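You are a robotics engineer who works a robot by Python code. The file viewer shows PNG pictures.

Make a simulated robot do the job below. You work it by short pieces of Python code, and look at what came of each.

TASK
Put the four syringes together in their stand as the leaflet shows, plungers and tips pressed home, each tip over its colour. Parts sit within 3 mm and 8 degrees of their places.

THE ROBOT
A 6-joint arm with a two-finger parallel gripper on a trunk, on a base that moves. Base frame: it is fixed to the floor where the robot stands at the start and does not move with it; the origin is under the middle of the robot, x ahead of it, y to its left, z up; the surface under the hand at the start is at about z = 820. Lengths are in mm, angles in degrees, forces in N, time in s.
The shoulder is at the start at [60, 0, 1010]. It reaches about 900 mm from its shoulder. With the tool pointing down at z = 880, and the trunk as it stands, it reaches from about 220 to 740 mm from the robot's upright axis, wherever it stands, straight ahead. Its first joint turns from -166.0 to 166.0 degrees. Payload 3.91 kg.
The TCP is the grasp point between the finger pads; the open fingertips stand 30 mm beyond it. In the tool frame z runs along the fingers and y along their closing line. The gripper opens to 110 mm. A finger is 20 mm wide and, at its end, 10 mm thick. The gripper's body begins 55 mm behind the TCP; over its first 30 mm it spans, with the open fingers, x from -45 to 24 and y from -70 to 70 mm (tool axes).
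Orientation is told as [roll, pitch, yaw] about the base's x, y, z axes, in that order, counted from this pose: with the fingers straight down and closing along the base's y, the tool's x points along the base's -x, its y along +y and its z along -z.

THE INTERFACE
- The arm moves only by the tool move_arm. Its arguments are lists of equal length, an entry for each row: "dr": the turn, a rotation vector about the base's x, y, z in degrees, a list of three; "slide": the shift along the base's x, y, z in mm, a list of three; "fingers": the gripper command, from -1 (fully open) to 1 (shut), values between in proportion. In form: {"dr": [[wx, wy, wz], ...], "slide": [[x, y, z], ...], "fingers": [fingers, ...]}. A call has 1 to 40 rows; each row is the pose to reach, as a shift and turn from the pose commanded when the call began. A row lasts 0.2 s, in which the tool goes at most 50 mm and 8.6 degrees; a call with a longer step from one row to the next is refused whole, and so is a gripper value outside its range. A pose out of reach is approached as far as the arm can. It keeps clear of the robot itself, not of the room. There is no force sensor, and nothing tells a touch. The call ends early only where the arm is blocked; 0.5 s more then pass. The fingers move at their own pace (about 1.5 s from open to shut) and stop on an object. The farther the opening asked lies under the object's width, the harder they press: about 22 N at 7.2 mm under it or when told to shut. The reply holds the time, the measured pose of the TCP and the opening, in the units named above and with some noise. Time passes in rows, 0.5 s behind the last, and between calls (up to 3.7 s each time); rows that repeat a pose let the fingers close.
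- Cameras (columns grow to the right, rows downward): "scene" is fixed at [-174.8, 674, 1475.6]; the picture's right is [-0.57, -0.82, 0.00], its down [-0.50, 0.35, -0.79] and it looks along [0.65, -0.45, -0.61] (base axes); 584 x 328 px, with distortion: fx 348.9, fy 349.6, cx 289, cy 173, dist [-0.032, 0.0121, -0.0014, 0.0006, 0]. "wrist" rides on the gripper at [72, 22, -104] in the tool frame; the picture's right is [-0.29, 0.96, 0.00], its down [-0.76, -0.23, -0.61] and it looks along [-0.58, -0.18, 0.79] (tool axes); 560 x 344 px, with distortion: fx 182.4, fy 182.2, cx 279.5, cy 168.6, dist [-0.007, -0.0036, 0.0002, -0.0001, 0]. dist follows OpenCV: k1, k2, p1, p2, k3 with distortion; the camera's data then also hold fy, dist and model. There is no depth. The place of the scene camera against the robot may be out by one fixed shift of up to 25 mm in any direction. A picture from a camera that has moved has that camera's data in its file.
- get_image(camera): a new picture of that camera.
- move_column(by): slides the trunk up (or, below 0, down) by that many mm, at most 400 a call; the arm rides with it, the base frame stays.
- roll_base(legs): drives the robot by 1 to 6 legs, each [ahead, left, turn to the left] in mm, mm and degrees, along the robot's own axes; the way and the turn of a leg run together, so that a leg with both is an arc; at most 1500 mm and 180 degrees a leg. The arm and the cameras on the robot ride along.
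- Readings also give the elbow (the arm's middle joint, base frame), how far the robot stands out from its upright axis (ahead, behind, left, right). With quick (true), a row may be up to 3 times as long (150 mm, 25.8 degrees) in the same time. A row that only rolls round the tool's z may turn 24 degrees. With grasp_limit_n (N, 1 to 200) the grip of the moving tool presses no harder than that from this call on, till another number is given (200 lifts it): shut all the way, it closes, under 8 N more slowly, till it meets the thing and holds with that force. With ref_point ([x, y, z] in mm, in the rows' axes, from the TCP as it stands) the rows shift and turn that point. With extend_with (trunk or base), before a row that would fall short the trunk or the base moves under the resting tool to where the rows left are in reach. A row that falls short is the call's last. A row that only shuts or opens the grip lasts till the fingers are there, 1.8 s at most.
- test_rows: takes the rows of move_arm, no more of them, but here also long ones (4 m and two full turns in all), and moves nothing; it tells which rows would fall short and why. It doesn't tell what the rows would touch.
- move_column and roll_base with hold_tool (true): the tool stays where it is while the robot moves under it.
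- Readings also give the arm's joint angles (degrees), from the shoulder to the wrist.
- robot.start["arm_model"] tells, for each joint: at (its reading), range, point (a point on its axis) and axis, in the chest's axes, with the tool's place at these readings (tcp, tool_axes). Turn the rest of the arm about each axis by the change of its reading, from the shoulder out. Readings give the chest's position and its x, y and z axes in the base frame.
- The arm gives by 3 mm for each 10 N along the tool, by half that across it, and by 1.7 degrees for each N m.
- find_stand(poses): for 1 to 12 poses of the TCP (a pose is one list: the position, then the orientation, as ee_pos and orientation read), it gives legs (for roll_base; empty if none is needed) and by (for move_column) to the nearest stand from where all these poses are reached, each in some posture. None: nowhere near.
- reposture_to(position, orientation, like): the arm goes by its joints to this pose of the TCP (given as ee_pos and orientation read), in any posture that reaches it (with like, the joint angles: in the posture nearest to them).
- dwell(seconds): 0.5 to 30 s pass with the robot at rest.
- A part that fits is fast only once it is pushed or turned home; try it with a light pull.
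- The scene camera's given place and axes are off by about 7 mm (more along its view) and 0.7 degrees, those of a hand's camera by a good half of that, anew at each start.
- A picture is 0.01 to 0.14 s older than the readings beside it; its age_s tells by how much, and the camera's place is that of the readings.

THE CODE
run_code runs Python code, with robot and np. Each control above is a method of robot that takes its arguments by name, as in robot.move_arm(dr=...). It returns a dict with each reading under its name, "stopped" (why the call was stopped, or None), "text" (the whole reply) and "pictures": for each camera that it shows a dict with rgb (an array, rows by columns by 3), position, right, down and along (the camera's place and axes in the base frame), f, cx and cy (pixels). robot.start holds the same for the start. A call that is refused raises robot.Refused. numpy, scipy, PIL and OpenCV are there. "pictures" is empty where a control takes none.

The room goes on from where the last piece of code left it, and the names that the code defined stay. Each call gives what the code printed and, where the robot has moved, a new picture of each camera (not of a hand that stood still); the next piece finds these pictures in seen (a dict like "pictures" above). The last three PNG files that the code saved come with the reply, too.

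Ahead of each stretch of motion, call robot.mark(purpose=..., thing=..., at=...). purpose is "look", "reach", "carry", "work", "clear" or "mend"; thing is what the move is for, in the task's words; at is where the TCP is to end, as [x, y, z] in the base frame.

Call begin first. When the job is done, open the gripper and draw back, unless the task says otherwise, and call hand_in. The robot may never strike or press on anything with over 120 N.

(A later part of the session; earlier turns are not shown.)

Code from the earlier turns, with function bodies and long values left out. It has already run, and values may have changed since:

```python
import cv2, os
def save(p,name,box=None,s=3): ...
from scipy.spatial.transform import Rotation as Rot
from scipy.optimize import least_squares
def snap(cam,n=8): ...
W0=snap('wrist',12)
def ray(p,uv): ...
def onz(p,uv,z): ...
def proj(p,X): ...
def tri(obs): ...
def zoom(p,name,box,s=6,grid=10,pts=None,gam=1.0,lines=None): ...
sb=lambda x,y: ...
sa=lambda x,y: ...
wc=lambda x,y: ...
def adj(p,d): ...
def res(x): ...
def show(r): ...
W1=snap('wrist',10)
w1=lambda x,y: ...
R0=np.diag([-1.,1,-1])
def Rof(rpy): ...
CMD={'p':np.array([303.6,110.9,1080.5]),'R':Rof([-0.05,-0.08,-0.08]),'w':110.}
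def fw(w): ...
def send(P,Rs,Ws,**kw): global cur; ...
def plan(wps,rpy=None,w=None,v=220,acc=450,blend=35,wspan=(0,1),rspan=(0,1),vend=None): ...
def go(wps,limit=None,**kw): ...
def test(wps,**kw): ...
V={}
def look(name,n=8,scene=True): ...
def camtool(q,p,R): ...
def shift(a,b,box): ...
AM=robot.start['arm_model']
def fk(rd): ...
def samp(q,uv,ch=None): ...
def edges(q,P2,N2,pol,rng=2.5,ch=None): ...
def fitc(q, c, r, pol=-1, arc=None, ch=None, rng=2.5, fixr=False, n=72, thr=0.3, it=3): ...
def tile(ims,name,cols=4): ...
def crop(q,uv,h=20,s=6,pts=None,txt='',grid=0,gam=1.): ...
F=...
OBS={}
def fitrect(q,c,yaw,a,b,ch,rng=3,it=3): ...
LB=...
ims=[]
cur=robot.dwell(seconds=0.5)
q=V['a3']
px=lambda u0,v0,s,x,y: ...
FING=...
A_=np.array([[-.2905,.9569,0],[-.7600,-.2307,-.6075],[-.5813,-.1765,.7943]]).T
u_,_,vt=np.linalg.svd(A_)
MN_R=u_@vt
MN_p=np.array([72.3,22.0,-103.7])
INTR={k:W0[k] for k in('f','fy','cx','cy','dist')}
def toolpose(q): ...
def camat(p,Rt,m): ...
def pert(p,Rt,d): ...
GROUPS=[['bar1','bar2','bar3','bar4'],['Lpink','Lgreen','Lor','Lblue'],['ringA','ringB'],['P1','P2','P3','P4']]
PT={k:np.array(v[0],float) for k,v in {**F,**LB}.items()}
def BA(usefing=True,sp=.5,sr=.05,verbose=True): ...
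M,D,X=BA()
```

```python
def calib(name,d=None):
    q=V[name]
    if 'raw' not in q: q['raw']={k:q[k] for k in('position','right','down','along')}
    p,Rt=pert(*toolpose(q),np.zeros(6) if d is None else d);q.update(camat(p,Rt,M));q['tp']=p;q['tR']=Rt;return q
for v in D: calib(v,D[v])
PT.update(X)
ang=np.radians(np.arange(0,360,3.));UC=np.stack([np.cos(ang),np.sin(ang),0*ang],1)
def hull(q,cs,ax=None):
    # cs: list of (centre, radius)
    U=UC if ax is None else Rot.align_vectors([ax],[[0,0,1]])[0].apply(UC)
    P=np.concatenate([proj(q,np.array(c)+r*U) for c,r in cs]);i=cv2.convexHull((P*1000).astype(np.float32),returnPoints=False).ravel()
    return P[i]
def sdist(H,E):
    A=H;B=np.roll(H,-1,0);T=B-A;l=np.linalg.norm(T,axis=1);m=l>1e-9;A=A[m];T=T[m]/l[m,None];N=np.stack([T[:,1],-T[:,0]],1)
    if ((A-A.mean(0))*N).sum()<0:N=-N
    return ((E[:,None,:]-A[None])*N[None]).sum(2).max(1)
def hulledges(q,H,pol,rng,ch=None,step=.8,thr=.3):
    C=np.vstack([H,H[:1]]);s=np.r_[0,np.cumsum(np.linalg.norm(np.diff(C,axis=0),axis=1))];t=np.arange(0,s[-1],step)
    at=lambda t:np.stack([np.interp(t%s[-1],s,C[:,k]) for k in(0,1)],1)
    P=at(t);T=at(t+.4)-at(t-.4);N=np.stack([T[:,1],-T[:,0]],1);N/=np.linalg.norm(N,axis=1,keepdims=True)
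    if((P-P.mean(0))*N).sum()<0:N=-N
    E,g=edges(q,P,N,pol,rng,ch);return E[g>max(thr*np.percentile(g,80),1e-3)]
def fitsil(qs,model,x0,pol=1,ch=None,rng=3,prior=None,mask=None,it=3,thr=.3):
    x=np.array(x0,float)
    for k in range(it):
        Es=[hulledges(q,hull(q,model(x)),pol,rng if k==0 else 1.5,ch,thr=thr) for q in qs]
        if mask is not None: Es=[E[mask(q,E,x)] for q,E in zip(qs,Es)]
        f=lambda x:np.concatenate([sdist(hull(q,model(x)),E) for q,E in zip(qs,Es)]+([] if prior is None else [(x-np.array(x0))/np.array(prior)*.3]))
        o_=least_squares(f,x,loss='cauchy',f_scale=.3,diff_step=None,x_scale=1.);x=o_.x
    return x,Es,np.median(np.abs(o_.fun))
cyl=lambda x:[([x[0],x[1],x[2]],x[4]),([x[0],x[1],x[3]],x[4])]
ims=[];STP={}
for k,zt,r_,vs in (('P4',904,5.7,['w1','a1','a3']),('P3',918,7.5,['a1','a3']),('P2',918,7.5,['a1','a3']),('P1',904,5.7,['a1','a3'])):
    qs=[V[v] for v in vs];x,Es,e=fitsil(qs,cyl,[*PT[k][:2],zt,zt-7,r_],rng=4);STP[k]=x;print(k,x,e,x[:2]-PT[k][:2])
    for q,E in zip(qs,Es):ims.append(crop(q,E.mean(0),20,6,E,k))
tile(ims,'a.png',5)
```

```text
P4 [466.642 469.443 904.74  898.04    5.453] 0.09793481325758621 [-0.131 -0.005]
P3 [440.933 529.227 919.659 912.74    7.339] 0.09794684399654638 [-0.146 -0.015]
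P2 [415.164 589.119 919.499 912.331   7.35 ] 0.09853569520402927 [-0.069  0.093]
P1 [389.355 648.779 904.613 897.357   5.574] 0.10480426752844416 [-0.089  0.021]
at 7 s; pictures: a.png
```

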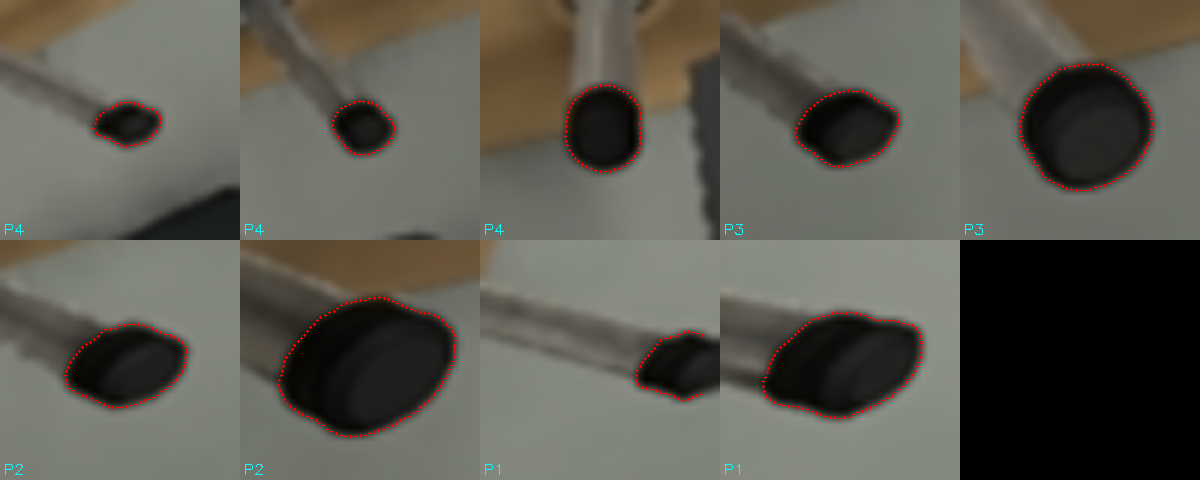

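```python
RAD={}
def locate(name,keys,ims=None,sp=1.5,sr=.1):
    # pose of the hand from known still things
    q=calib(name);ob={}
    for k in keys:
        c=PT[k];uv=proj(q,c)[0]
        if not(12<uv[0]<548 and 12<uv[1]<235):continue
        if k[0]=='L': f=fitrect(q,c,24.9,11.3,25.2,LB[k][1])
        else: f=fitc(q,c,RAD[k],-1,arc=None if k[0]=='r' else [(-120,120)],ch=(0,0,1),rng=3)
        if f is None or f['rms']>.2:continue
        if k[0]!='L' and abs(f['r']-RAD[k])>.5:continue
        if k[0]=='L' and (abs(f['x'][3]-11.3)>.8 or abs(f['x'][4]-25.2)>.9):continue
        ob[k]=f['uv']
        if ims is not None: ims.append(crop(q,f['uv'],20,4,f['E'],k))
    tp=toolpose(q)
    g=lambda d:((proj(camat(*pert(*tp,d),M),np.array([PT[k] for k in ob]))-np.array(list(ob.values())))/.1).ravel()
    o_=least_squares(lambda d:np.r_[g(d),d[:3]/sp,d[3:]/sr],np.zeros(6),loss='soft_l1')
    calib(name,o_.x);q['obs']=ob
    print(name,'true',q['tp'],Rot.from_matrix(q['tR']@R0).as_euler('xyz',degrees=True),'true-cmd',q['tp']-q['cmd'][0],'corr',o_.x[:3],'n',len(ob),'rms px %.2f'%(np.sqrt(np.mean(g(o_.x)**2))*.1))
    return q
for k in F:
    f=fitc(V['a3'] if k!='ringA' else V['a1'],PT[k],F[k][1],-1,arc=None if k[0]=='r' else [(-120,120)],ch=(0,0,1));RAD[k]=f['r']
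print(RAD)
robot.mark(purpose='reach',thing='5 ml plunger',at=[467,469,912])
go([[469.3,470,912.5]],v=80,acc=200)
look('a4');ims=[];q=locate('a4',list(F),ims);tile(ims,'a.png',5)
print(fk(cur))
print('P4 in tool',q['tR'].T@(np.r_[STP['P4'][:2],901]-q['tp']))
zoom(q,'b.png',(220,70,340,200),8,10)
```

```text
{'ringA': np.float64(18.474335993975707), 'ringB': np.float64(18.46159268532738), 'bar1': np.float64(12.758185242782423), 'bar2': np.float64(14.546636092292582), 'bar3': np.float64(14.593410437961978), 'bar4': np.float64(12.855376337071478), 'P4': np.float64(10.214985782953937), 'P3': np.float64(12.246276546576752), 'P2': np.float64(12.295175086835474), 'P1': np.float64(10.293511756229199)}
cmd [469.3 470.  912.5] [ 0.  0. 25.] read [467.2, 468.7, 911.1] [-0.3, 0.3, 24.8] w 36.2 t 8.7 
a4 true [468.113 468.107 912.142] [-0.24   0.34  24.848] true-cmd [-1.187 -1.893 -0.358] corr [ 0.178 -1.287  1.168] n 9 rms px 0.07
(array([465.766, 466.994, 912.133]), array([-0.278,  0.319, 24.87 ]), array([528.9  , 345.866, -96.942]))
P4 in tool [ 0.707  1.876 11.138]
at 9 s; pictures: scene, wrist, a.png, b.png
```

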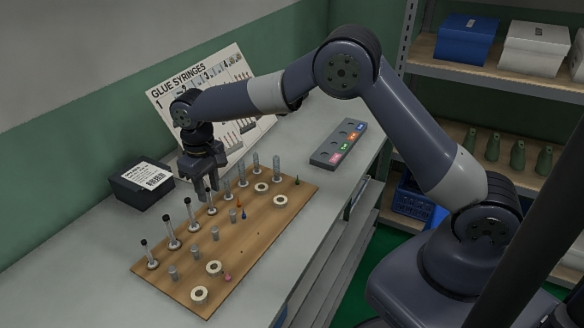

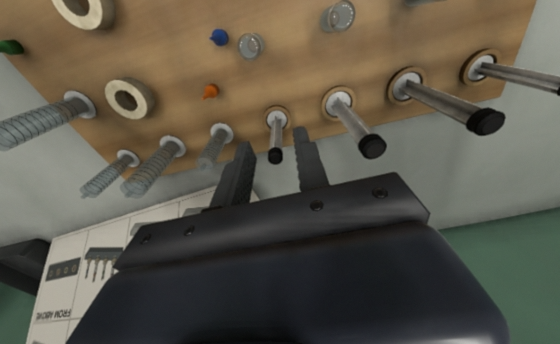

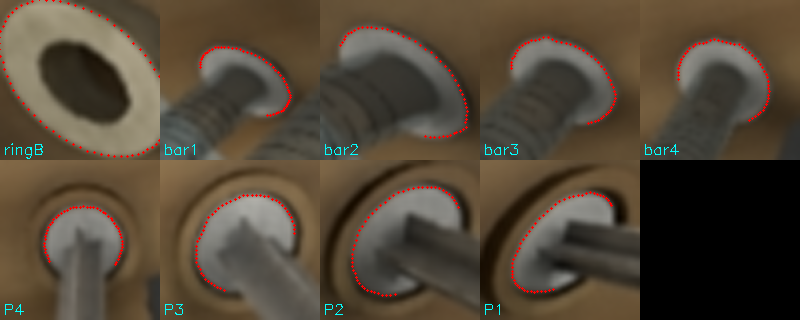

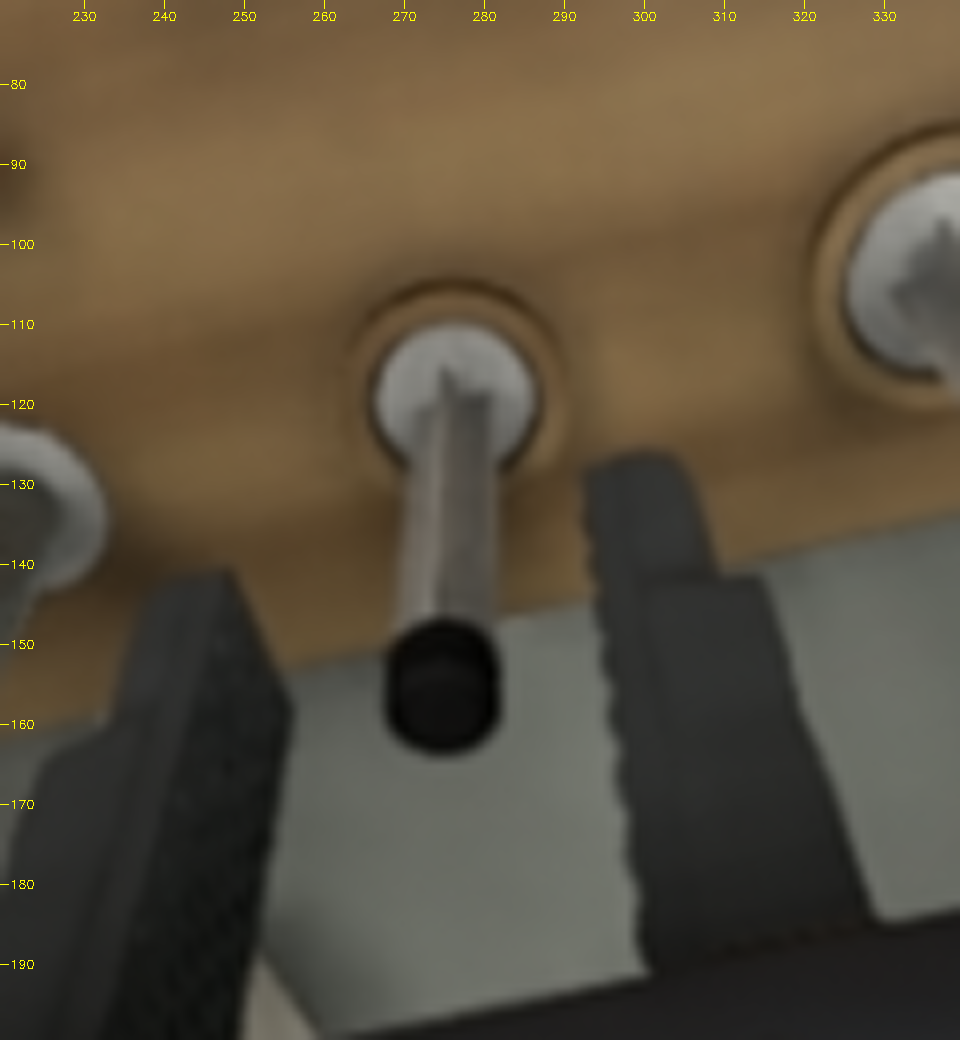

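```python
CH={'chest position':[-63.1,121.8,1010.0],'chest axes':[[1.0,-0.0016,0],[0.0016,1.0,0],[0,0,1.0]]}
JI=[0,1,3,4,5,6]
def ik(p,R,q0):
    def f(x):
        qq=np.zeros(7);qq[JI]=x;a,e,_=fk(dict(CH,**{'joint angles':qq}))
        return np.r_[a-p,(Rof(e)*R.inv()).as_rotvec(degrees=True)*5]
    return least_squares(f,np.array(q0)[JI]).x
def jerr(q):
    j=np.array(q['cur']['joint angles']);x=ik(*q['cmd'],j);xt=ik(q['tp'],Rot.from_matrix(q['tR']@R0),j)
    print('cmd',x,'read-cmd',j[JI]-x,'true-cmd',xt-x)
print(ik(*W1['cmd'],AM['at']),np.array(AM['at'])[JI])
for v in('a1','a3','a4'):jerr(V[v])
```

```text
[ 1.795  1.821 98.467 -0.072 79.636 -1.793] [ 2.11  1.62 98.55  0.   79.83 -2.11]
cmd [-26.218  27.442  80.529  -0.016  72.044  11.132] read-cmd [ 0.118 -0.342  0.271  0.016  0.056 -0.332] true-cmd [ 0.022 -0.013  0.023 -0.071 -0.067 -0.162]
cmd [-36.188  51.752  52.049  -0.012  76.216  11.1  ] read-cmd [-0.212 -1.052  1.751 -0.188 -0.516  0.4  ] true-cmd [-0.218 -0.523  1.131 -0.148 -0.307  0.404]
cmd [-36.517  53.959  53.848  -0.012  72.211  11.429] read-cmd [ 0.017 -0.559  0.952 -0.188 -0.111  0.171] true-cmd [ 0.022 -0.09   0.238 -0.175  0.234  0.183]
at 9 s; pictures: none, as the robot has not moved
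```

```python
def rows(P,W,R=None,**kw):
    return send([np.array(p,float) for p in P],[CMD['R'] if R is None else R]*len(P),list(W),**kw)
t=np.array([467.9,471.4,912.5])
rows([t,t,t,t,t],[26,18,0,0,0])
look('a5');q=locate('a5',[k for k in F if k!='P4']);jerr(q)
def heldcircle(q,z,r,xy=(0,0),pol=-1,arc=[(-120,120)],ch=(0,0,1),**kw):
    # a circle that rides with the tool, z along the fingers; returns its centre in the tool frame
    T=dict(q);T.update(camat(np.zeros(3),R0,M))
    f=fitc(T,R0@np.array([xy[0],xy[1],z]),r,pol,arc=arc,ch=ch,**kw);f['t']=R0@f['c'];return f
zt=q['tp'][2]-830.1
f=heldcircle(q,zt,10.2);print(f['t'],f['r'],f['rms'])
zoom(q,'b.png',(220,70,340,200),8,10,f['E'])
```

```text
cmd [467.9 471.4 912.5] [ 0.  0. 25.] read [466.6, 469.3, 913.9] [0.0, -0.1, 24.7] w 10.4 t 10.3 
a5 true [467.533 470.086 912.644] [-0.04   0.015 24.857] true-cmd [-0.367 -1.314  0.144] corr [ 0.769 -0.886 -0.423] n 8 rms px 0.07
cmd [-36.708  53.912  53.937  -0.012  72.169  11.62 ] read-cmd [ 0.108 -0.712  0.963  0.012 -0.369  0.08 ] true-cmd [ 0.069 -0.17   0.294 -0.038 -0.101  0.086]
[ 0.602 -0.355 82.544] 10.363835537268509 0.007830126115418504
at 10 s; pictures: scene, wrist, b.png
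```

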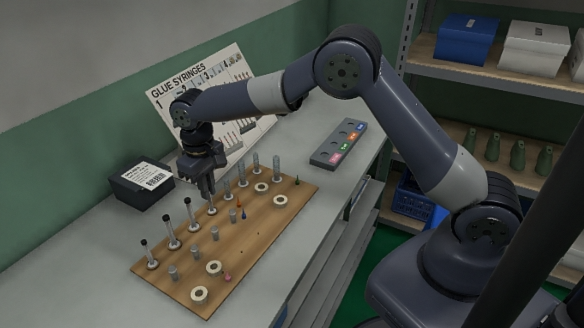

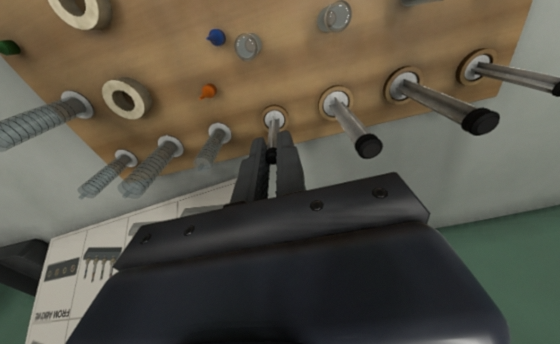

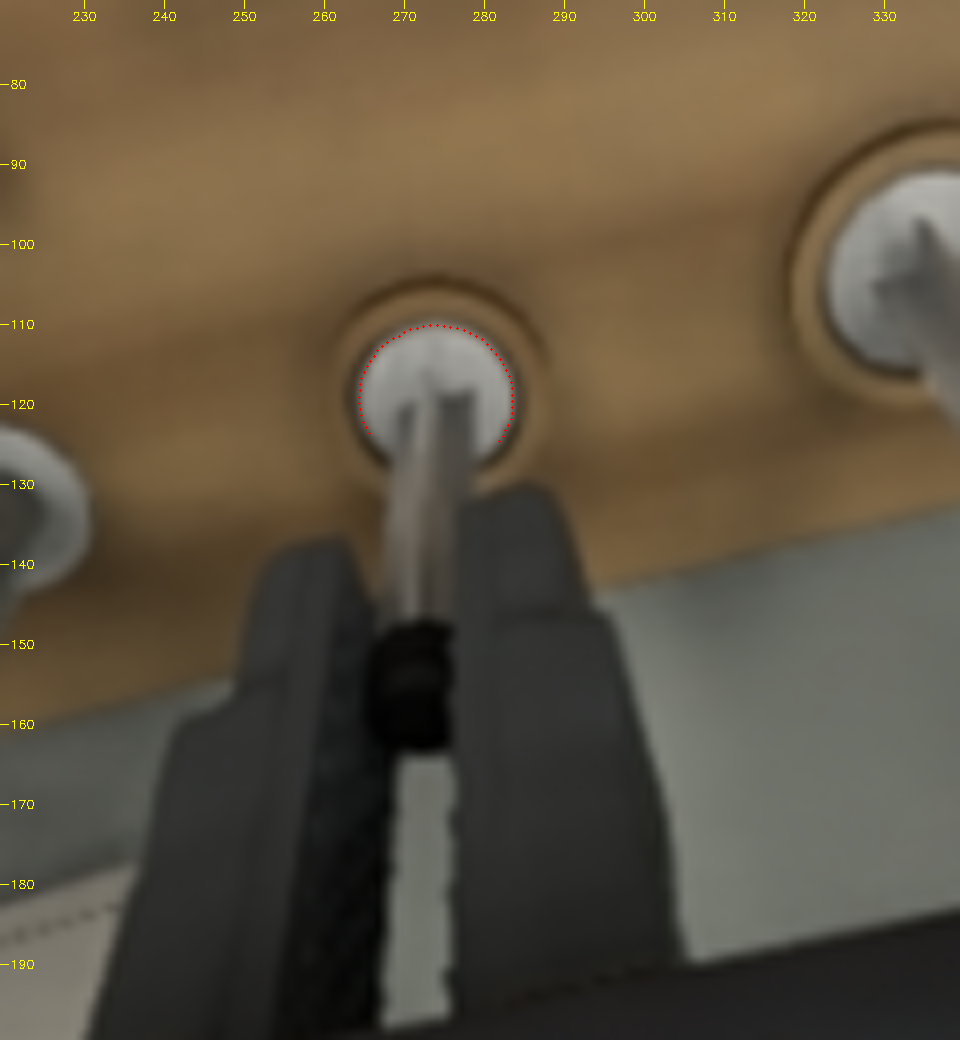

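```python
def go(wps,limit=None,hold=2,**kw):
    P,Rs,Ws=plan(wps,**kw)
    P+=[P[-1]]*hold;Rs+=[Rs[-1]]*hold;Ws+=[Ws[-1]]*hold
    return send(P,Rs,Ws,**({} if limit is None else {'grasp_limit_n':limit}))
robot.mark(purpose='carry',thing='5 ml plunger',at=[571,-104,921])
go([[467.9,471.4,1020],[520,110,1020],[552,-62,962]],blend=45,hold=1)
look('b1');ims=[];q=locate('b1',list(LB),ims,sp=1.2,sr=.07);jerr(q)
zoom(q,'a.png',(170,20,480,220),4,20)
zoom(q,'b.png',(400,60,560,344),4,20)
```

```text
cmd [552. -62. 962.] [ 0.  0. 25.] read [552.7, -64.6, 963.7] [0.1, -0.1, 24.7] w 10.4 t 14.9 
b1 true [553.2   -66.09  964.093] [-0.06   0.044 24.802] true-cmd [ 1.2   -4.09   2.093] corr [ 0.065 -1.183  1.617] n 4 rms px 0.04
cmd [ 18.17   50.531  51.208  -0.026  78.259 -43.256] read-cmd [ 0.33  -0.031 -0.308  0.026  0.341 -0.144] true-cmd [ 0.316  0.307 -0.927 -0.075  0.61  -0.104]
at 15 s; pictures: scene, wrist, a.png, b.png
```

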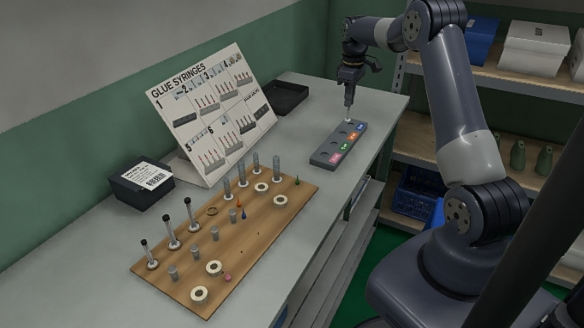

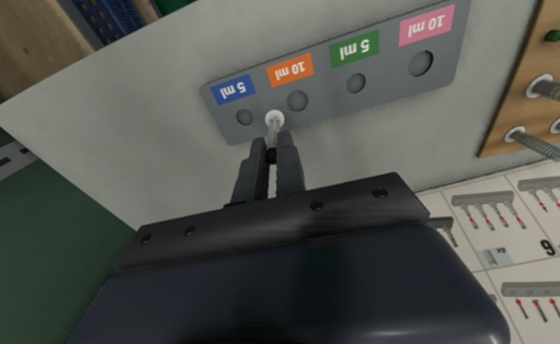

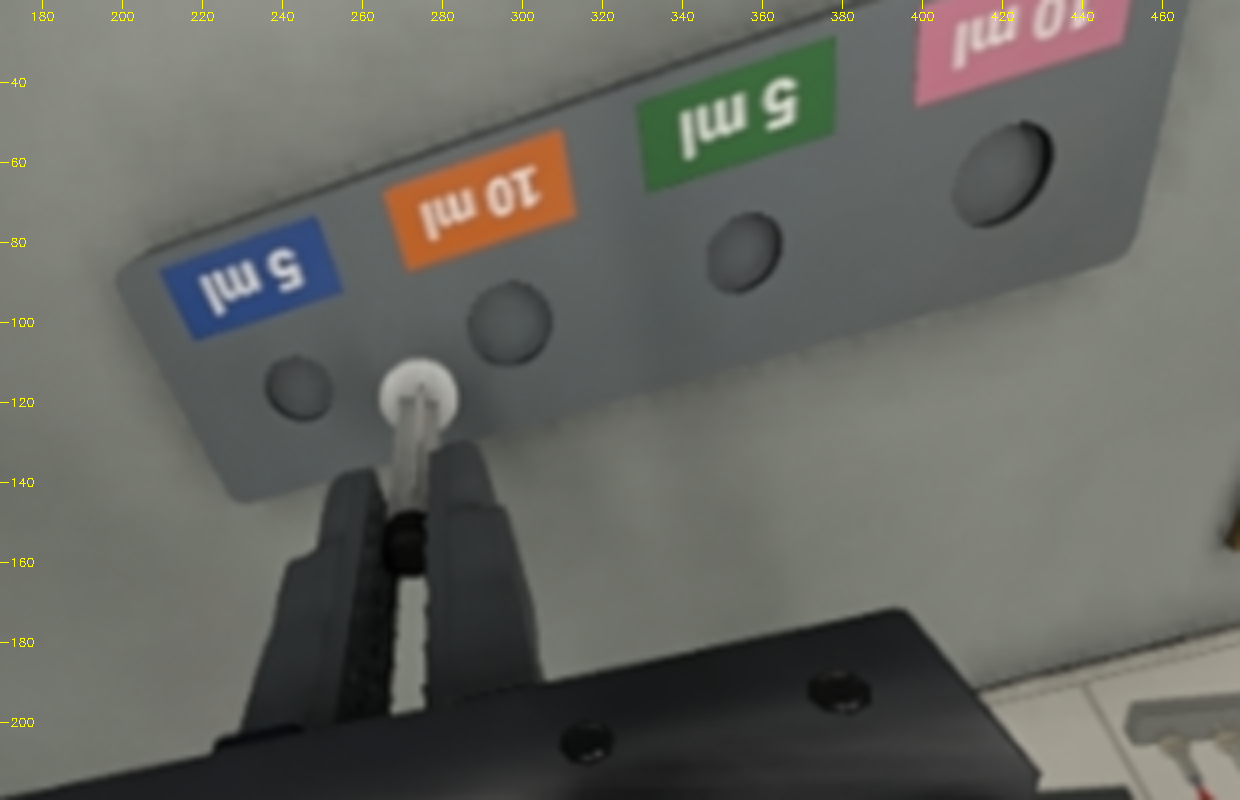

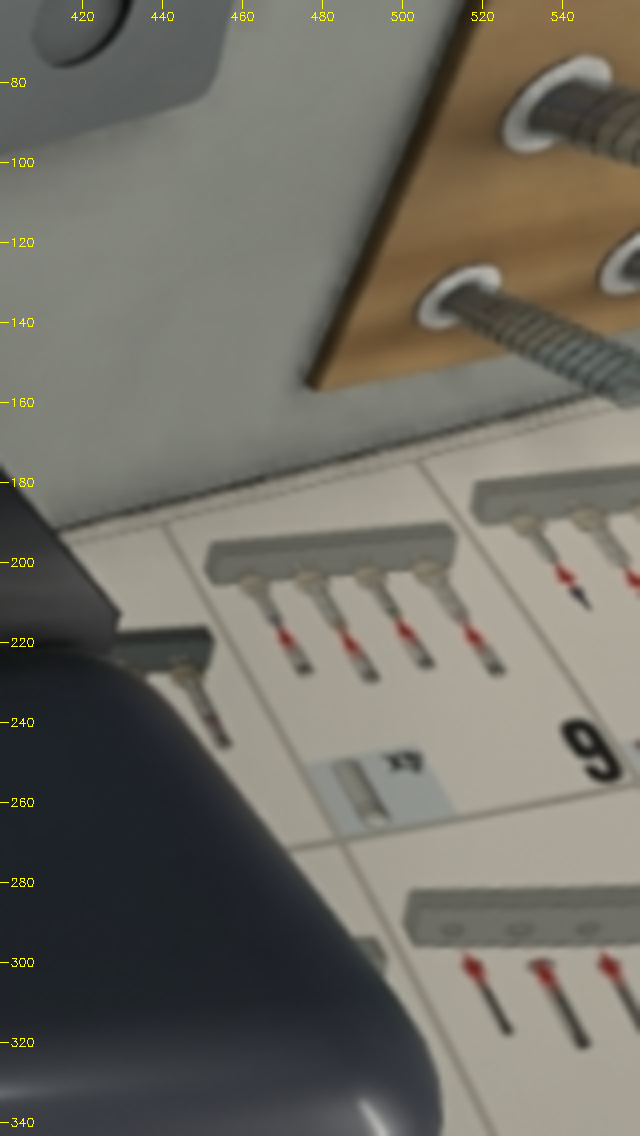

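```python
q=V['b1'];OBS['b1']=dict(q['obs'])
for k in('bar1','bar2'):OBS['b1'][k]=fitc(q,PT[k],RAD[k],-1,arc=[(-120,120)],ch=(0,0,1),rng=4)['uv']
OBS['a4']=V['a4']['obs'];OBS['a5']=V['a5']['obs']
M,D,X=BA(sp=.8)
for v in D: calib(v,D[v])
PT.update(X)
for k in X:print(k,X[k])
q=V['b1'];print(q['tp'],q['tp']-q['cmd'][0])
zs=PT['Lblue'][2];ims=[];nrm=np.array([np.cos(np.radians(24.9)),np.sin(np.radians(24.9)),0])
H={}
for i,k in enumerate(LB):
    f=fitc(q,PT[k]+35*nrm,[13,11][i%2],1,rng=3);H[i+1]=f['c'];print(k,f['c'],f['r'],f['rms'],f['c']-PT[k]);ims.append(crop(q,f['uv'],20,7,f['E'],k))
    for v in('a1','w0'):
        f=fitc(V[v],H[i+1],f['r'],1,rng=2,arc=[(90,270)],fixr=True)
        if f:print('   ',v,f['c'],f['rms'])
zt=V['a5']['tp'][2]-PT['P4'][2]
f=heldcircle(q,zt,10.2);print(f['t'],f['r'],f['rms']);ims.append(crop(q,f['uv'],20,7,f['E'],'held'));HELD=f['t']
tile(ims,'a.png',3)
```

```text
mount [ 0.818  5.077 -2.513 -0.163  0.068 -0.197  9.593  1.044] sd [0.483 0.249 0.745 0.062 0.101 0.073 0.135 0.217] cost 19.165400834529596
w0 [ 0.124 -0.384 -0.308 -0.028 -0.002  0.005] rms 0.24
w1 [ 0.518  0.381 -0.669  0.002 -0.005  0.009] rms 0.27
a1 [-0.405  1.594  0.227 -0.005 -0.001  0.047] rms 0.39
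a3 [-0.464  0.055 -0.353 -0.019 -0.001 -0.019] rms 0.24
b1 [ 0.18  -0.517  0.844  0.016  0.002 -0.024] rms 0.21
a4 [-0.277 -0.573  1.     0.014  0.015 -0.007] rms 0.25
a5 [ 0.325 -0.157 -0.59   0.02   0.006 -0.016] rms 0.24
fing None rms 0.72
Lblue [ 539.247 -118.442  840.642]
Lgreen [479.809   8.676 840.609]
Lor [509.479 -54.861 840.648]
Lpink [449.941  72.131 840.64 ]
P1 [388.82  649.507 830.022]
P2 [414.614 589.651 830.04 ]
P3 [440.631 529.991 829.969]
P4 [466.383 470.108 829.999]
bar1 [543.913 290.891 828.243]
bar2 [479.715 263.218 828.152]
bar3 [518.105 350.673 828.239]
bar4 [492.249 410.339 828.199]
ringA [390.576 310.675 840.831]
ringB [463.142 324.065 840.856]
[553.315 -65.424 963.319] [ 1.315 -3.424  1.319]
Lpink [481.799  86.548 840.64 ] 12.990427866479378 0.09227392330762788 [31.858 14.417  0.   ]
    a1 [481.485  87.805 840.64 ] 0.10012474588390591
    w0 [482.327  87.195 840.64 ] 0.019349088682021634
Lgreen [511.455  23.387 840.609] 11.019511529770138 0.09815677810088326 [31.646 14.711  0.   ]
    a1 [511.171  24.377 840.609] 0.011896253468703308
    w0 [511.964  23.56  840.609] 0.003995174934353944
Lor [541.271 -40.033 840.648] 13.078912192977295 0.09462016429312584 [31.792 14.828  0.   ]
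    a1 [540.915 -38.778 840.648] 0.09731016624849934
    w0 [541.504 -40.236 840.648] 0.09501395778356608
Lblue [ 570.993 -103.524  840.642] 11.16948032911229 0.09895010961916575 [31.746 14.918  0.   ]
    a1 [ 570.701 -102.066  840.642] 0.051337610520984636
    w0 [ 570.94  -103.222  840.642] 0.0871747725615348
[ 1.206  0.075 82.479] 10.567901994797758 0.10365606128624871
at 15 s; pictures: a.png
```

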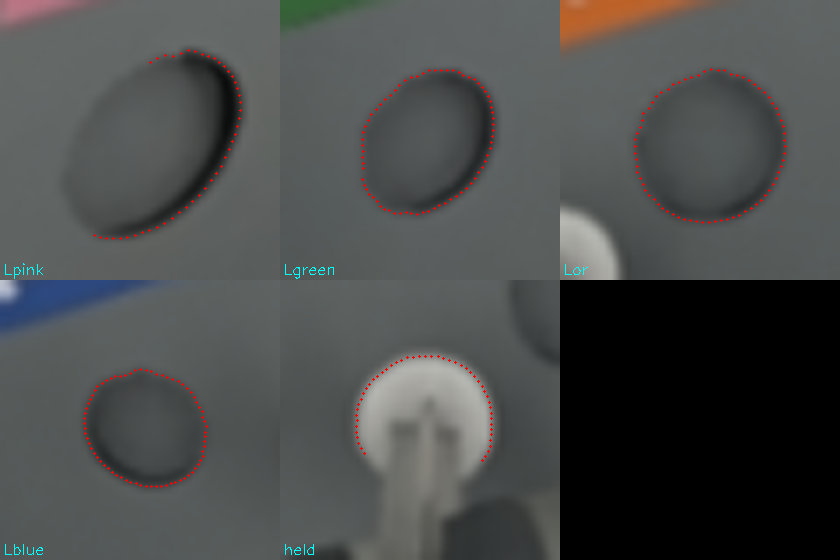

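```python
for v,i,r_ in(('b1',1,13.0),('a1',1,13.0),('a1',2,11.1),('a1',3,13.0)):
    q=V[v]
    f=fitc(q,H[i]-[0,0,3.5],r_,-1,rng=2,arc=[(130,230)],fixr=True,it=1)
    g=lambda z:np.linalg.norm(onz(q,f['E'],z[0])[:,:2]-H[i][:2],axis=1)-r_
    print(v,i,'floor z',least_squares(g,[836.],loss='cauchy').x)
HOLE={i:PT[k]+34.98*np.array([np.cos(np.radians(24.95)),np.sin(np.radians(24.95)),0]) for i,k in zip((1,2,3,4),LB)};print(HOLE)
def toolview(q):
    T=dict(q);T.update(camat(np.zeros(3),R0,M));return T
def nearmask(lim):
    def m(q,E,x):
        c=np.array([x[0],x[1],m.z]);X=onz(q,E,m.z)-c;d=q['position']-c
        a=np.degrees(np.arctan2(X[:,1],X[:,0])-np.arctan2(d[1],d[0]));a=(a+180)%360-180
        return np.abs(a)<lim
    return m
def helddisc(q,ztop,r,th=2.,lim=120,xy=(0,0),pol=-1,ch=(0,0,1),rng=3):
    T=toolview(q);mk=nearmask(lim);mk.z=-ztop
    x,Es,e=fitsil([T],lambda x:[([x[0],x[1],-ztop],x[2]),([x[0],x[1],-ztop-th],x[2])],[-xy[0],xy[1],r],pol=pol,ch=ch,mask=mk,rng=rng)
    return dict(t=np.array([-x[0],x[1],ztop]),r=x[2],E=Es[0],rms=e)
for v in('a5','b1'):f=helddisc(V[v],zt,10.3);print(v,f['t'],f['r'],f['rms'])
go([[570,-99,945],[570.8,-100.7,929.5]],v=100,acc=250,blend=20)
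look('b2');q=locate('b2',list(LB));jerr(q)
f=helddisc(q,zt,10.3);c=q['tp']+q['tR']@f['t'];print(f['t'],f['r'],'disc',c,'err',c-HOLE[4])
zoom(q,'a.png',(235,85,315,165),12,10,np.r_[proj(q,HOLE[4]+11.1*UC[::2])])
```

```text
b1 1 floor z [836.326]
a1 1 floor z [834.66]
a1 2 floor z [835.163]
a1 3 floor z [835.309]
{1: array([481.656,  86.886, 840.64 ]), 2: array([511.524,  23.432, 840.609]), 3: array([541.195, -40.106, 840.648]), 4: array([ 570.962, -103.686,  840.642])}
a5 [ 0.191 -0.48  82.479] 10.26882561778519 0.09198061583271105
b1 [ 0.732 -0.122 82.479] 10.477199577354998 0.09646417949827032
cmd [ 570.8 -100.7  929.5] [ 0.  0. 25.] read [570.1, -100.9, 930.3] [0.1, -0.1, 24.7] w 10.4 t 16.4 
b2 true [ 570.475 -101.541  929.889] [-0.05  -0.027 24.781] true-cmd [-0.325 -0.841  0.389] corr [-0.879  0.185 -0.171] n 3 rms px 0.01
cmd [ 21.045  57.772  43.513  -0.026  78.712 -46.132] read-cmd [ 0.155 -0.472  0.487  0.026 -0.112  0.032] true-cmd [ 0.079 -0.058  0.042 -0.016 -0.039  0.144]
[ 0.644 -0.26  82.479] 10.454498360191947 disc [ 570.065 -102.096  847.411] err [-0.897  1.59   6.769]
at 16 s; pictures: scene, wrist, a.png
```

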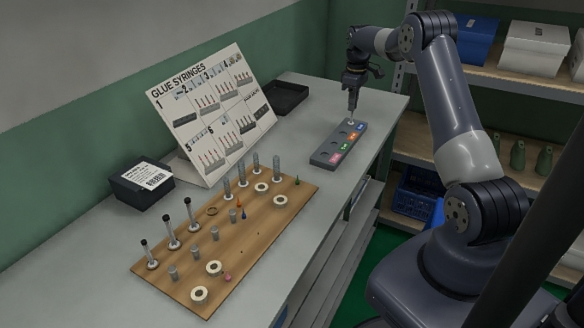

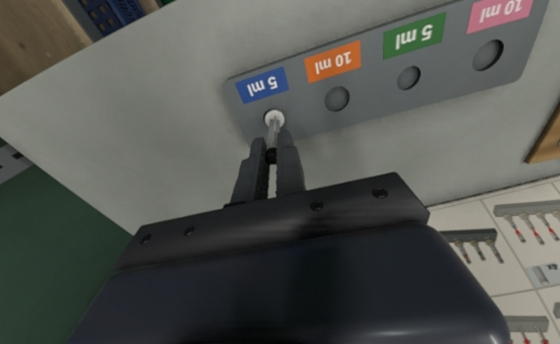

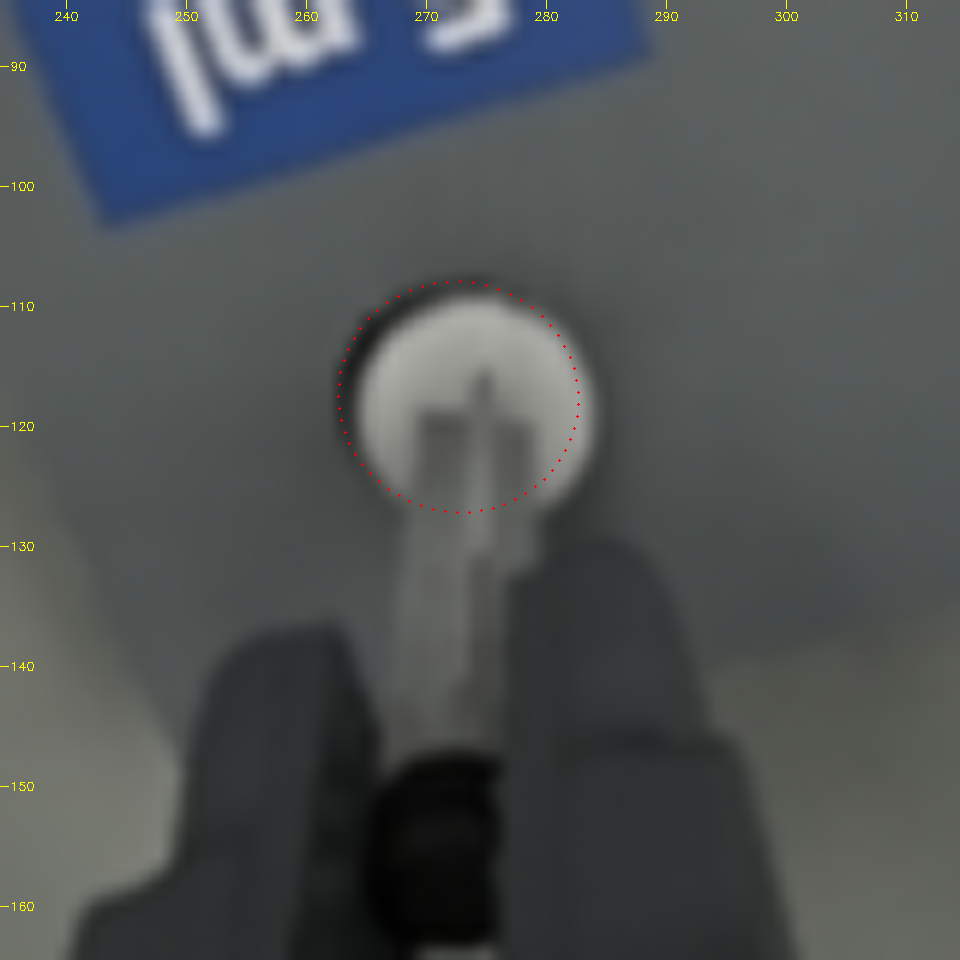

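```python
b=CMD['p']+[0.9,-1.6,0]
rows([b-[0,0,d] for d in(1,2,3,5.5,8,9.8,9.8)],[0]*7)
look('b3');q=locate('b3',list(LB));jerr(q)
f=helddisc(q,zt,10.3);c=q['tp']+q['tR']@f['t'];print(f['t'],f['r'],'disc',c,'err',c-HOLE[4])
zoom(q,'a.png',(235,85,315,165),12,10,np.r_[proj(q,HOLE[4]+11.1*UC[::2])])
```

```text
cmd [ 571.7 -102.3  919.7] [ 0.  0. 25.] read [570.4, -103.2, 923.2] [0.2, -0.2, 24.8] w 10.4 t 17.9 
b3 true [ 571.085 -103.798  922.765] [-0.014 -0.196 24.814] true-cmd [-0.615 -1.498  3.065] corr [0.505 0.042 0.313] n 3 rms px 0.02
cmd [ 21.154  58.593  43.685  -0.026  77.719 -46.24 ] read-cmd [ 0.246 -0.593  0.515  0.226 -0.019 -0.16 ] true-cmd [ 0.194 -0.279 -0.01   0.135  0.144 -0.036]
[ 0.28  -0.318 82.479] 10.2932657927132 disc [ 571.228 -104.104  840.286] err [ 0.265 -0.418 -0.356]
at 18 s; pictures: scene, wrist, a.png
```

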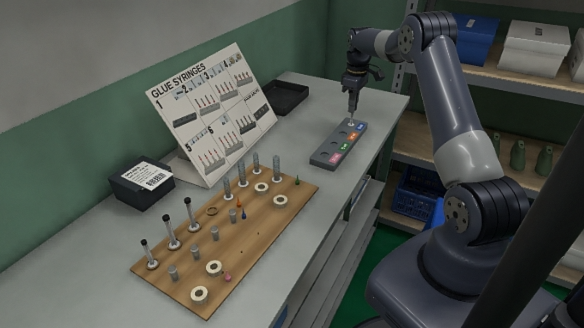

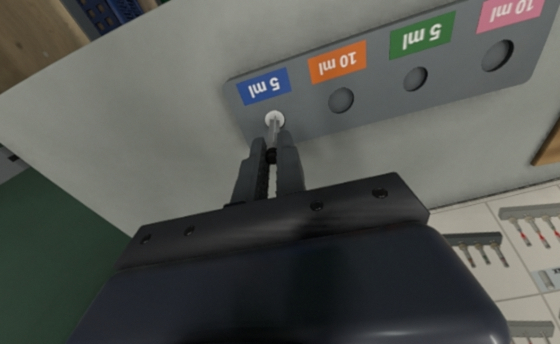

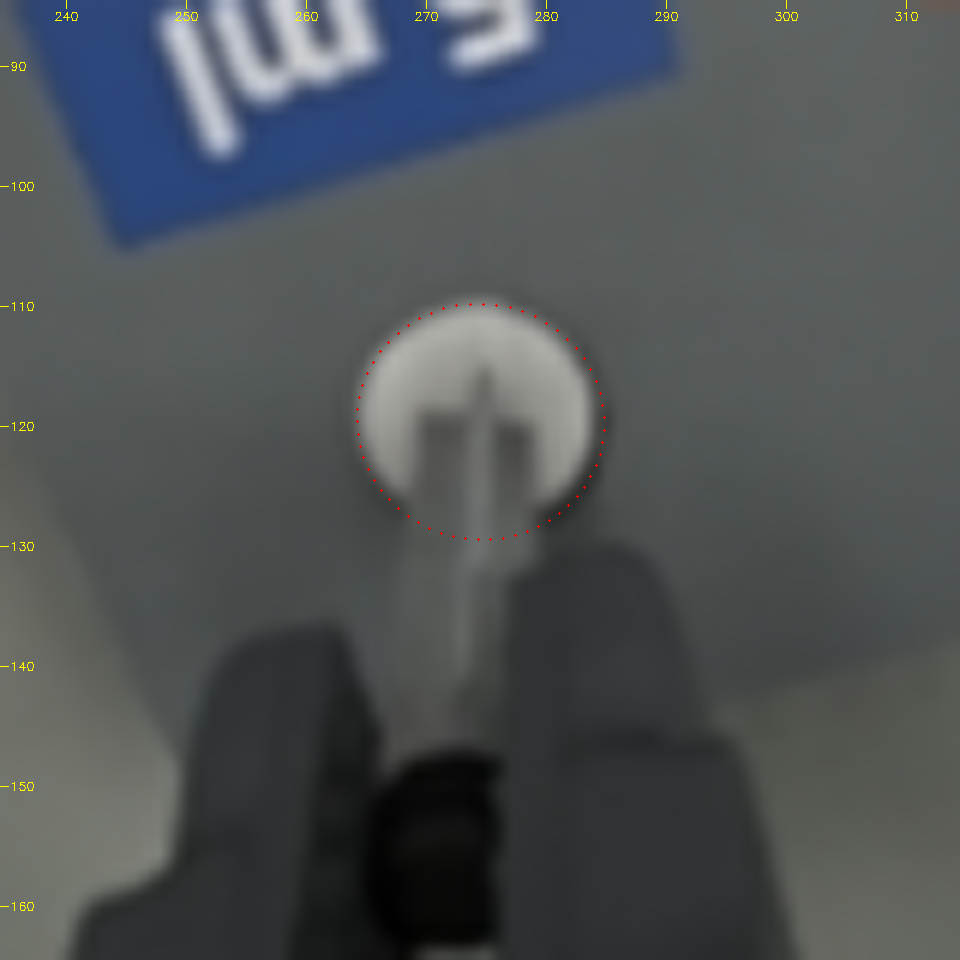

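```python
robot.mark(purpose='clear',thing='5 ml plunger',at=[571,-103,975])
b=CMD['p']+[0,0,2.3];rows([b,b,b],[0,20,32])
robot.mark(purpose='reach',thing='10 ml plunger',at=[441,530,927])
P3=PT['P3']
go([[571.7,-102.3,985],[P3[0]+1,P3[1]+1,985],[P3[0]+1,P3[1]+1,927.5]],w=38,blend=28,v=260,wspan=(0,.3))
look('c1');q=locate('c1',[k for k in F if k!='P4']);jerr(q)
print('in tool',q['tR'].T@(PT['P3']-q['tp']))
zoom(q['S'],'a.png',(295,85,380,180),8)
```

```text
cmd [ 571.7 -102.3  922. ] [ 0.  0. 25.] read [570.3, -104.1, 923.5] [-0.1, 0.3, 24.8] w 32.5 t 19.0 
cmd [441.631 530.991 927.5  ] [ 0.  0. 25.] read [441.6, 530.6, 925.8] [0.0, 0.2, 24.8] w 37.3 t 24.0 
c1 true [442.045 531.673 924.862] [ 0.019  0.221 24.816] true-cmd [ 0.414  0.682 -2.638] corr [-0.706  1.215 -1.577] n 9 rms px 0.07
cmd [-42.734  55.963  47.34   -0.009  76.715  17.645] read-cmd [ 0.134 -0.263  0.66   0.109 -0.215  0.055] true-cmd [ 0.008  0.422 -0.326  0.088  0.109  0.156]
in tool [ 1.623 -0.965 94.9  ]
at 24 s; pictures: scene, wrist, a.png
```

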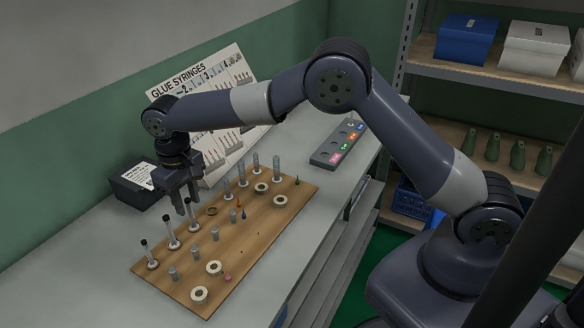

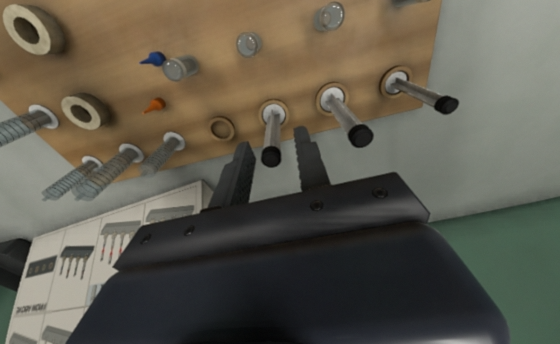

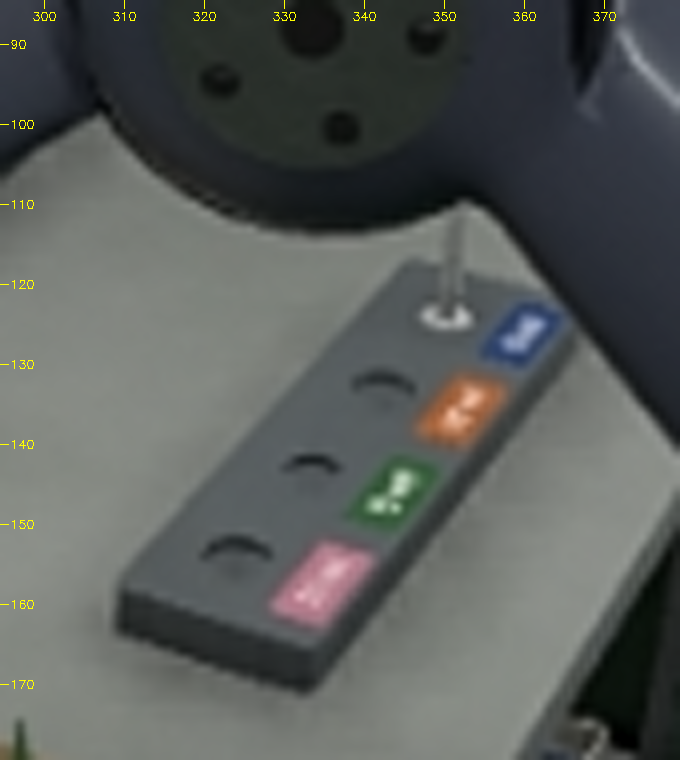

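```python
def grip(target_xy,q,wpre,dz=0,gain=.8):
    e=np.r_[np.array(target_xy[:2])-q['tp'][:2],0]*gain+[0,0,dz];t=CMD['p']+e;w0=CMD['w']
    return rows([t]*5,[(w0+wpre)/2,wpre,0,0,0])
grip(PT['P3'],q,22)
look('c2');q=locate('c2',[k for k in F if k not in('P4','P3')])
zt=q['tp'][2]-PT['P3'][2];f=helddisc(q,zt,12.3);print(f['t'],f['r'],f['rms'])
def tcp_for(pt,t,R=None):
    return np.array(pt)-((CMD['R'] if R is None else R).as_matrix()@R0)@np.array(t)
if abs(cur['gripper_width']-14.3)<1.5:
    T=tcp_for(HOLE[3]+[0,0,8],f['t'])+[0.4,1,0]
    robot.mark(purpose='carry',thing='10 ml plunger',at=list(T-[0,0,8]))
    go([[*CMD['p'][:2],1035],[*(T[:2]+[-12,45]),1030],[*T[:2],T[2]+28],T],blend=40,v=250)
    look('c3');q=locate('c3',list(LB))
    f=helddisc(q,zt,12.3);c=q['tp']+q['tR']@f['t'];print(f['t'],f['r'],'disc',c,'err',c-HOLE[3])
    zoom(q,'a.png',(185,65,315,165),8,10,np.r_[proj(q,HOLE[3]+13.05*UC[::2])])
```

```text
cmd [440.5   529.645 927.5  ] [ 0.  0. 25.] read [440.8, 529.1, 927.1] [0.0, 0.3, 24.8] w 14.1 t 25.5 
c2 true [440.65  530.22  925.665] [ 0.001  0.31  24.809] true-cmd [ 0.15   0.575 -1.835] corr [ 0.847  0.909 -0.602] n 8 rms px 0.09
[-0.966 -0.585 95.696] 12.253474689333828 0.10116825335405324
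cmd [540.472 -38.984 944.343] [ 0.  0. 25.] read [538.7, -40.7, 945.2] [0.0, 0.3, 24.8] w 14.1 t 30.3 
c3 true [539.966 -41.309 944.6  ] [-0.006  0.241 24.764] true-cmd [-0.506 -2.325  0.257] corr [ 0.307 -1.391 -0.094] n 4 rms px 0.03
[-0.513 -0.261 95.696] 12.504606483219403 disc [540.18  -41.51  848.903] err [-1.014 -1.404  8.256]
at 30 s; pictures: scene, wrist, a.png
```

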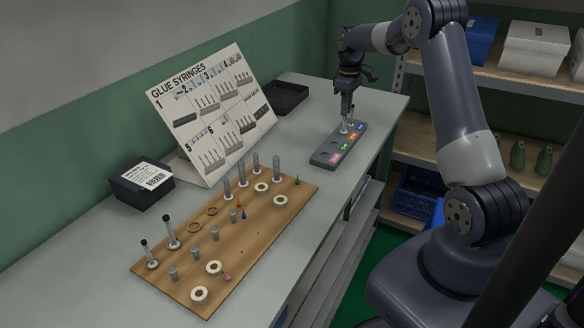

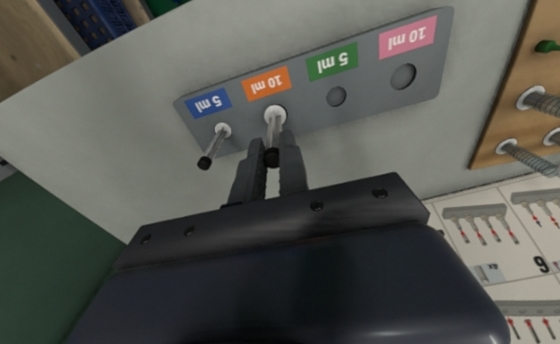

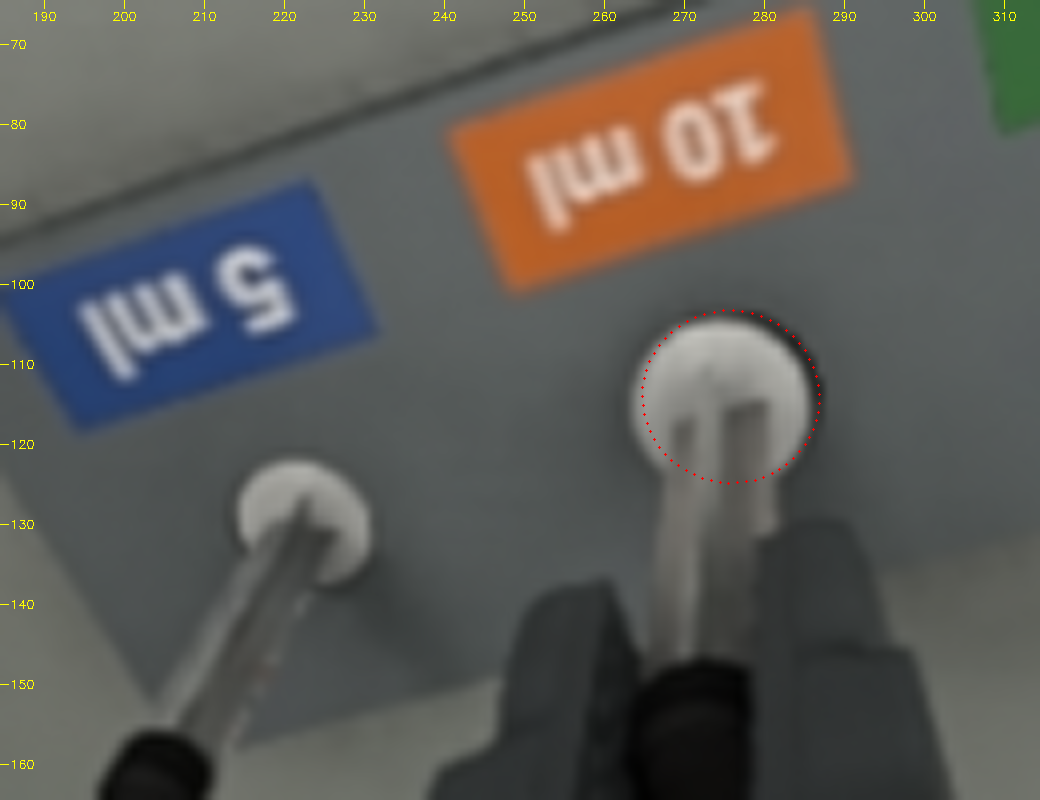

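```python
q=V['c3']
x,Es,e=fitsil([q],lambda x:cyl([x[0],x[1],x[2],x[2]-6.9,5.5]),[*HOLE[4][:2],915],rng=4);print('stopper',x,e)
for z in(913,914,915,916,917):
    x,Es,e=fitsil([q],lambda x:cyl([x[0],x[1],z,z-6.9,5.5]),[*HOLE[4][:2]],rng=4);f=fitc(q,[*HOLE[4][:2],z-74.7],10.3,-1,arc=[(-120,120)],ch=(0,0,1))
    print(z,x-HOLE[4][:2],f['c']-HOLE[4],f['r'])
zoom(q,'a.png',(190,110,250,175),14,10,np.r_[proj(q,HOLE[4]+11.1*UC[::2])])
zoom(V['c1'],'b.png',(195,105,250,155),14,10,gam=.8)
```

```text
stopper [ 570.195 -103.069  914.875] 0.09238315193123381
913 [ 0.674 -0.148] [ 0.411 -0.205 -2.342] 10.2809752996211
914 [-0.111  0.257] [-0.107  0.069 -1.342] 10.229326983415133
915 [-0.87   0.667] [-0.597  0.328 -0.342] 10.203637924422138
916 [-1.644  1.055] [-1.107  0.593  0.658] 10.157152267031137
917 [-2.405  1.458] [-1.614  0.869  1.658] 10.1127532548113
at 30 s; pictures: a.png, b.png
```

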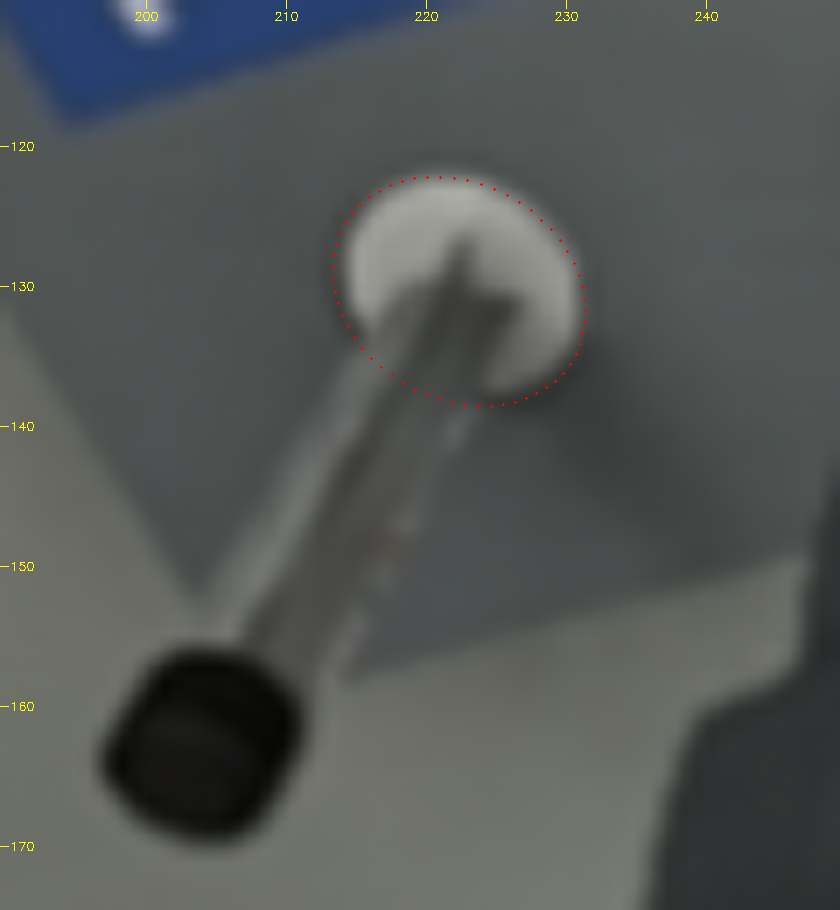

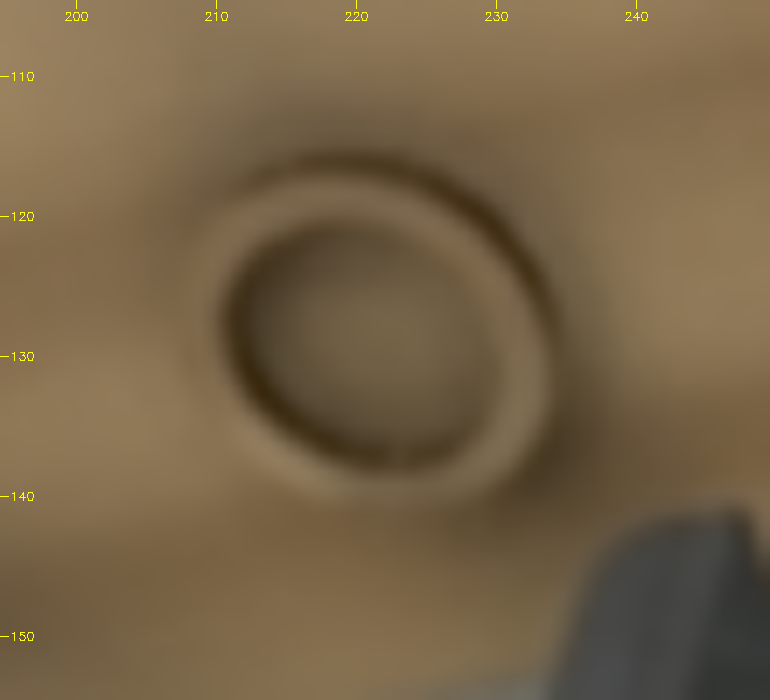

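```python
def lower(err,depth,first=3,step=3,hold=1):
    b=CMD['p']-[err[0],err[1],0]
    ds=[first/3,2*first/3,first]+list(np.linspace(first,depth,int(np.ceil((depth-first)/step))+1)[1:])+[depth]*hold
    return rows([b-[0,0,d] for d in ds],[CMD['w']]*len(ds))
lower([-1.0,-1.4],9.8)
look('c4');q=locate('c4',list(LB))
f=helddisc(q,zt,12.3);c=q['tp']+q['tR']@f['t'];print(f['t'],f['r'],'disc',c,'err',c-HOLE[3])
zoom(q,'a.png',(235,80,315,160),10,10,np.r_[proj(q,HOLE[3]+13.05*UC[::2])])
```

```text
cmd [541.472 -37.584 934.543] [ 0.  0. 25.] read [539.6, -39.4, 936.0] [0.0, 0.3, 24.8] w 14.1 t 31.8 
c4 true [540.709 -39.253 936.392] [-0.039  0.227 24.785] true-cmd [-0.763 -1.669  1.849] corr [-0.628 -0.401  0.955] n 4 rms px 0.03
[-0.861 -0.343 95.696] 12.403823827360595 disc [541.317 -39.421 840.694] err [0.123 0.684 0.046]
at 32 s; pictures: scene, wrist, a.png
```

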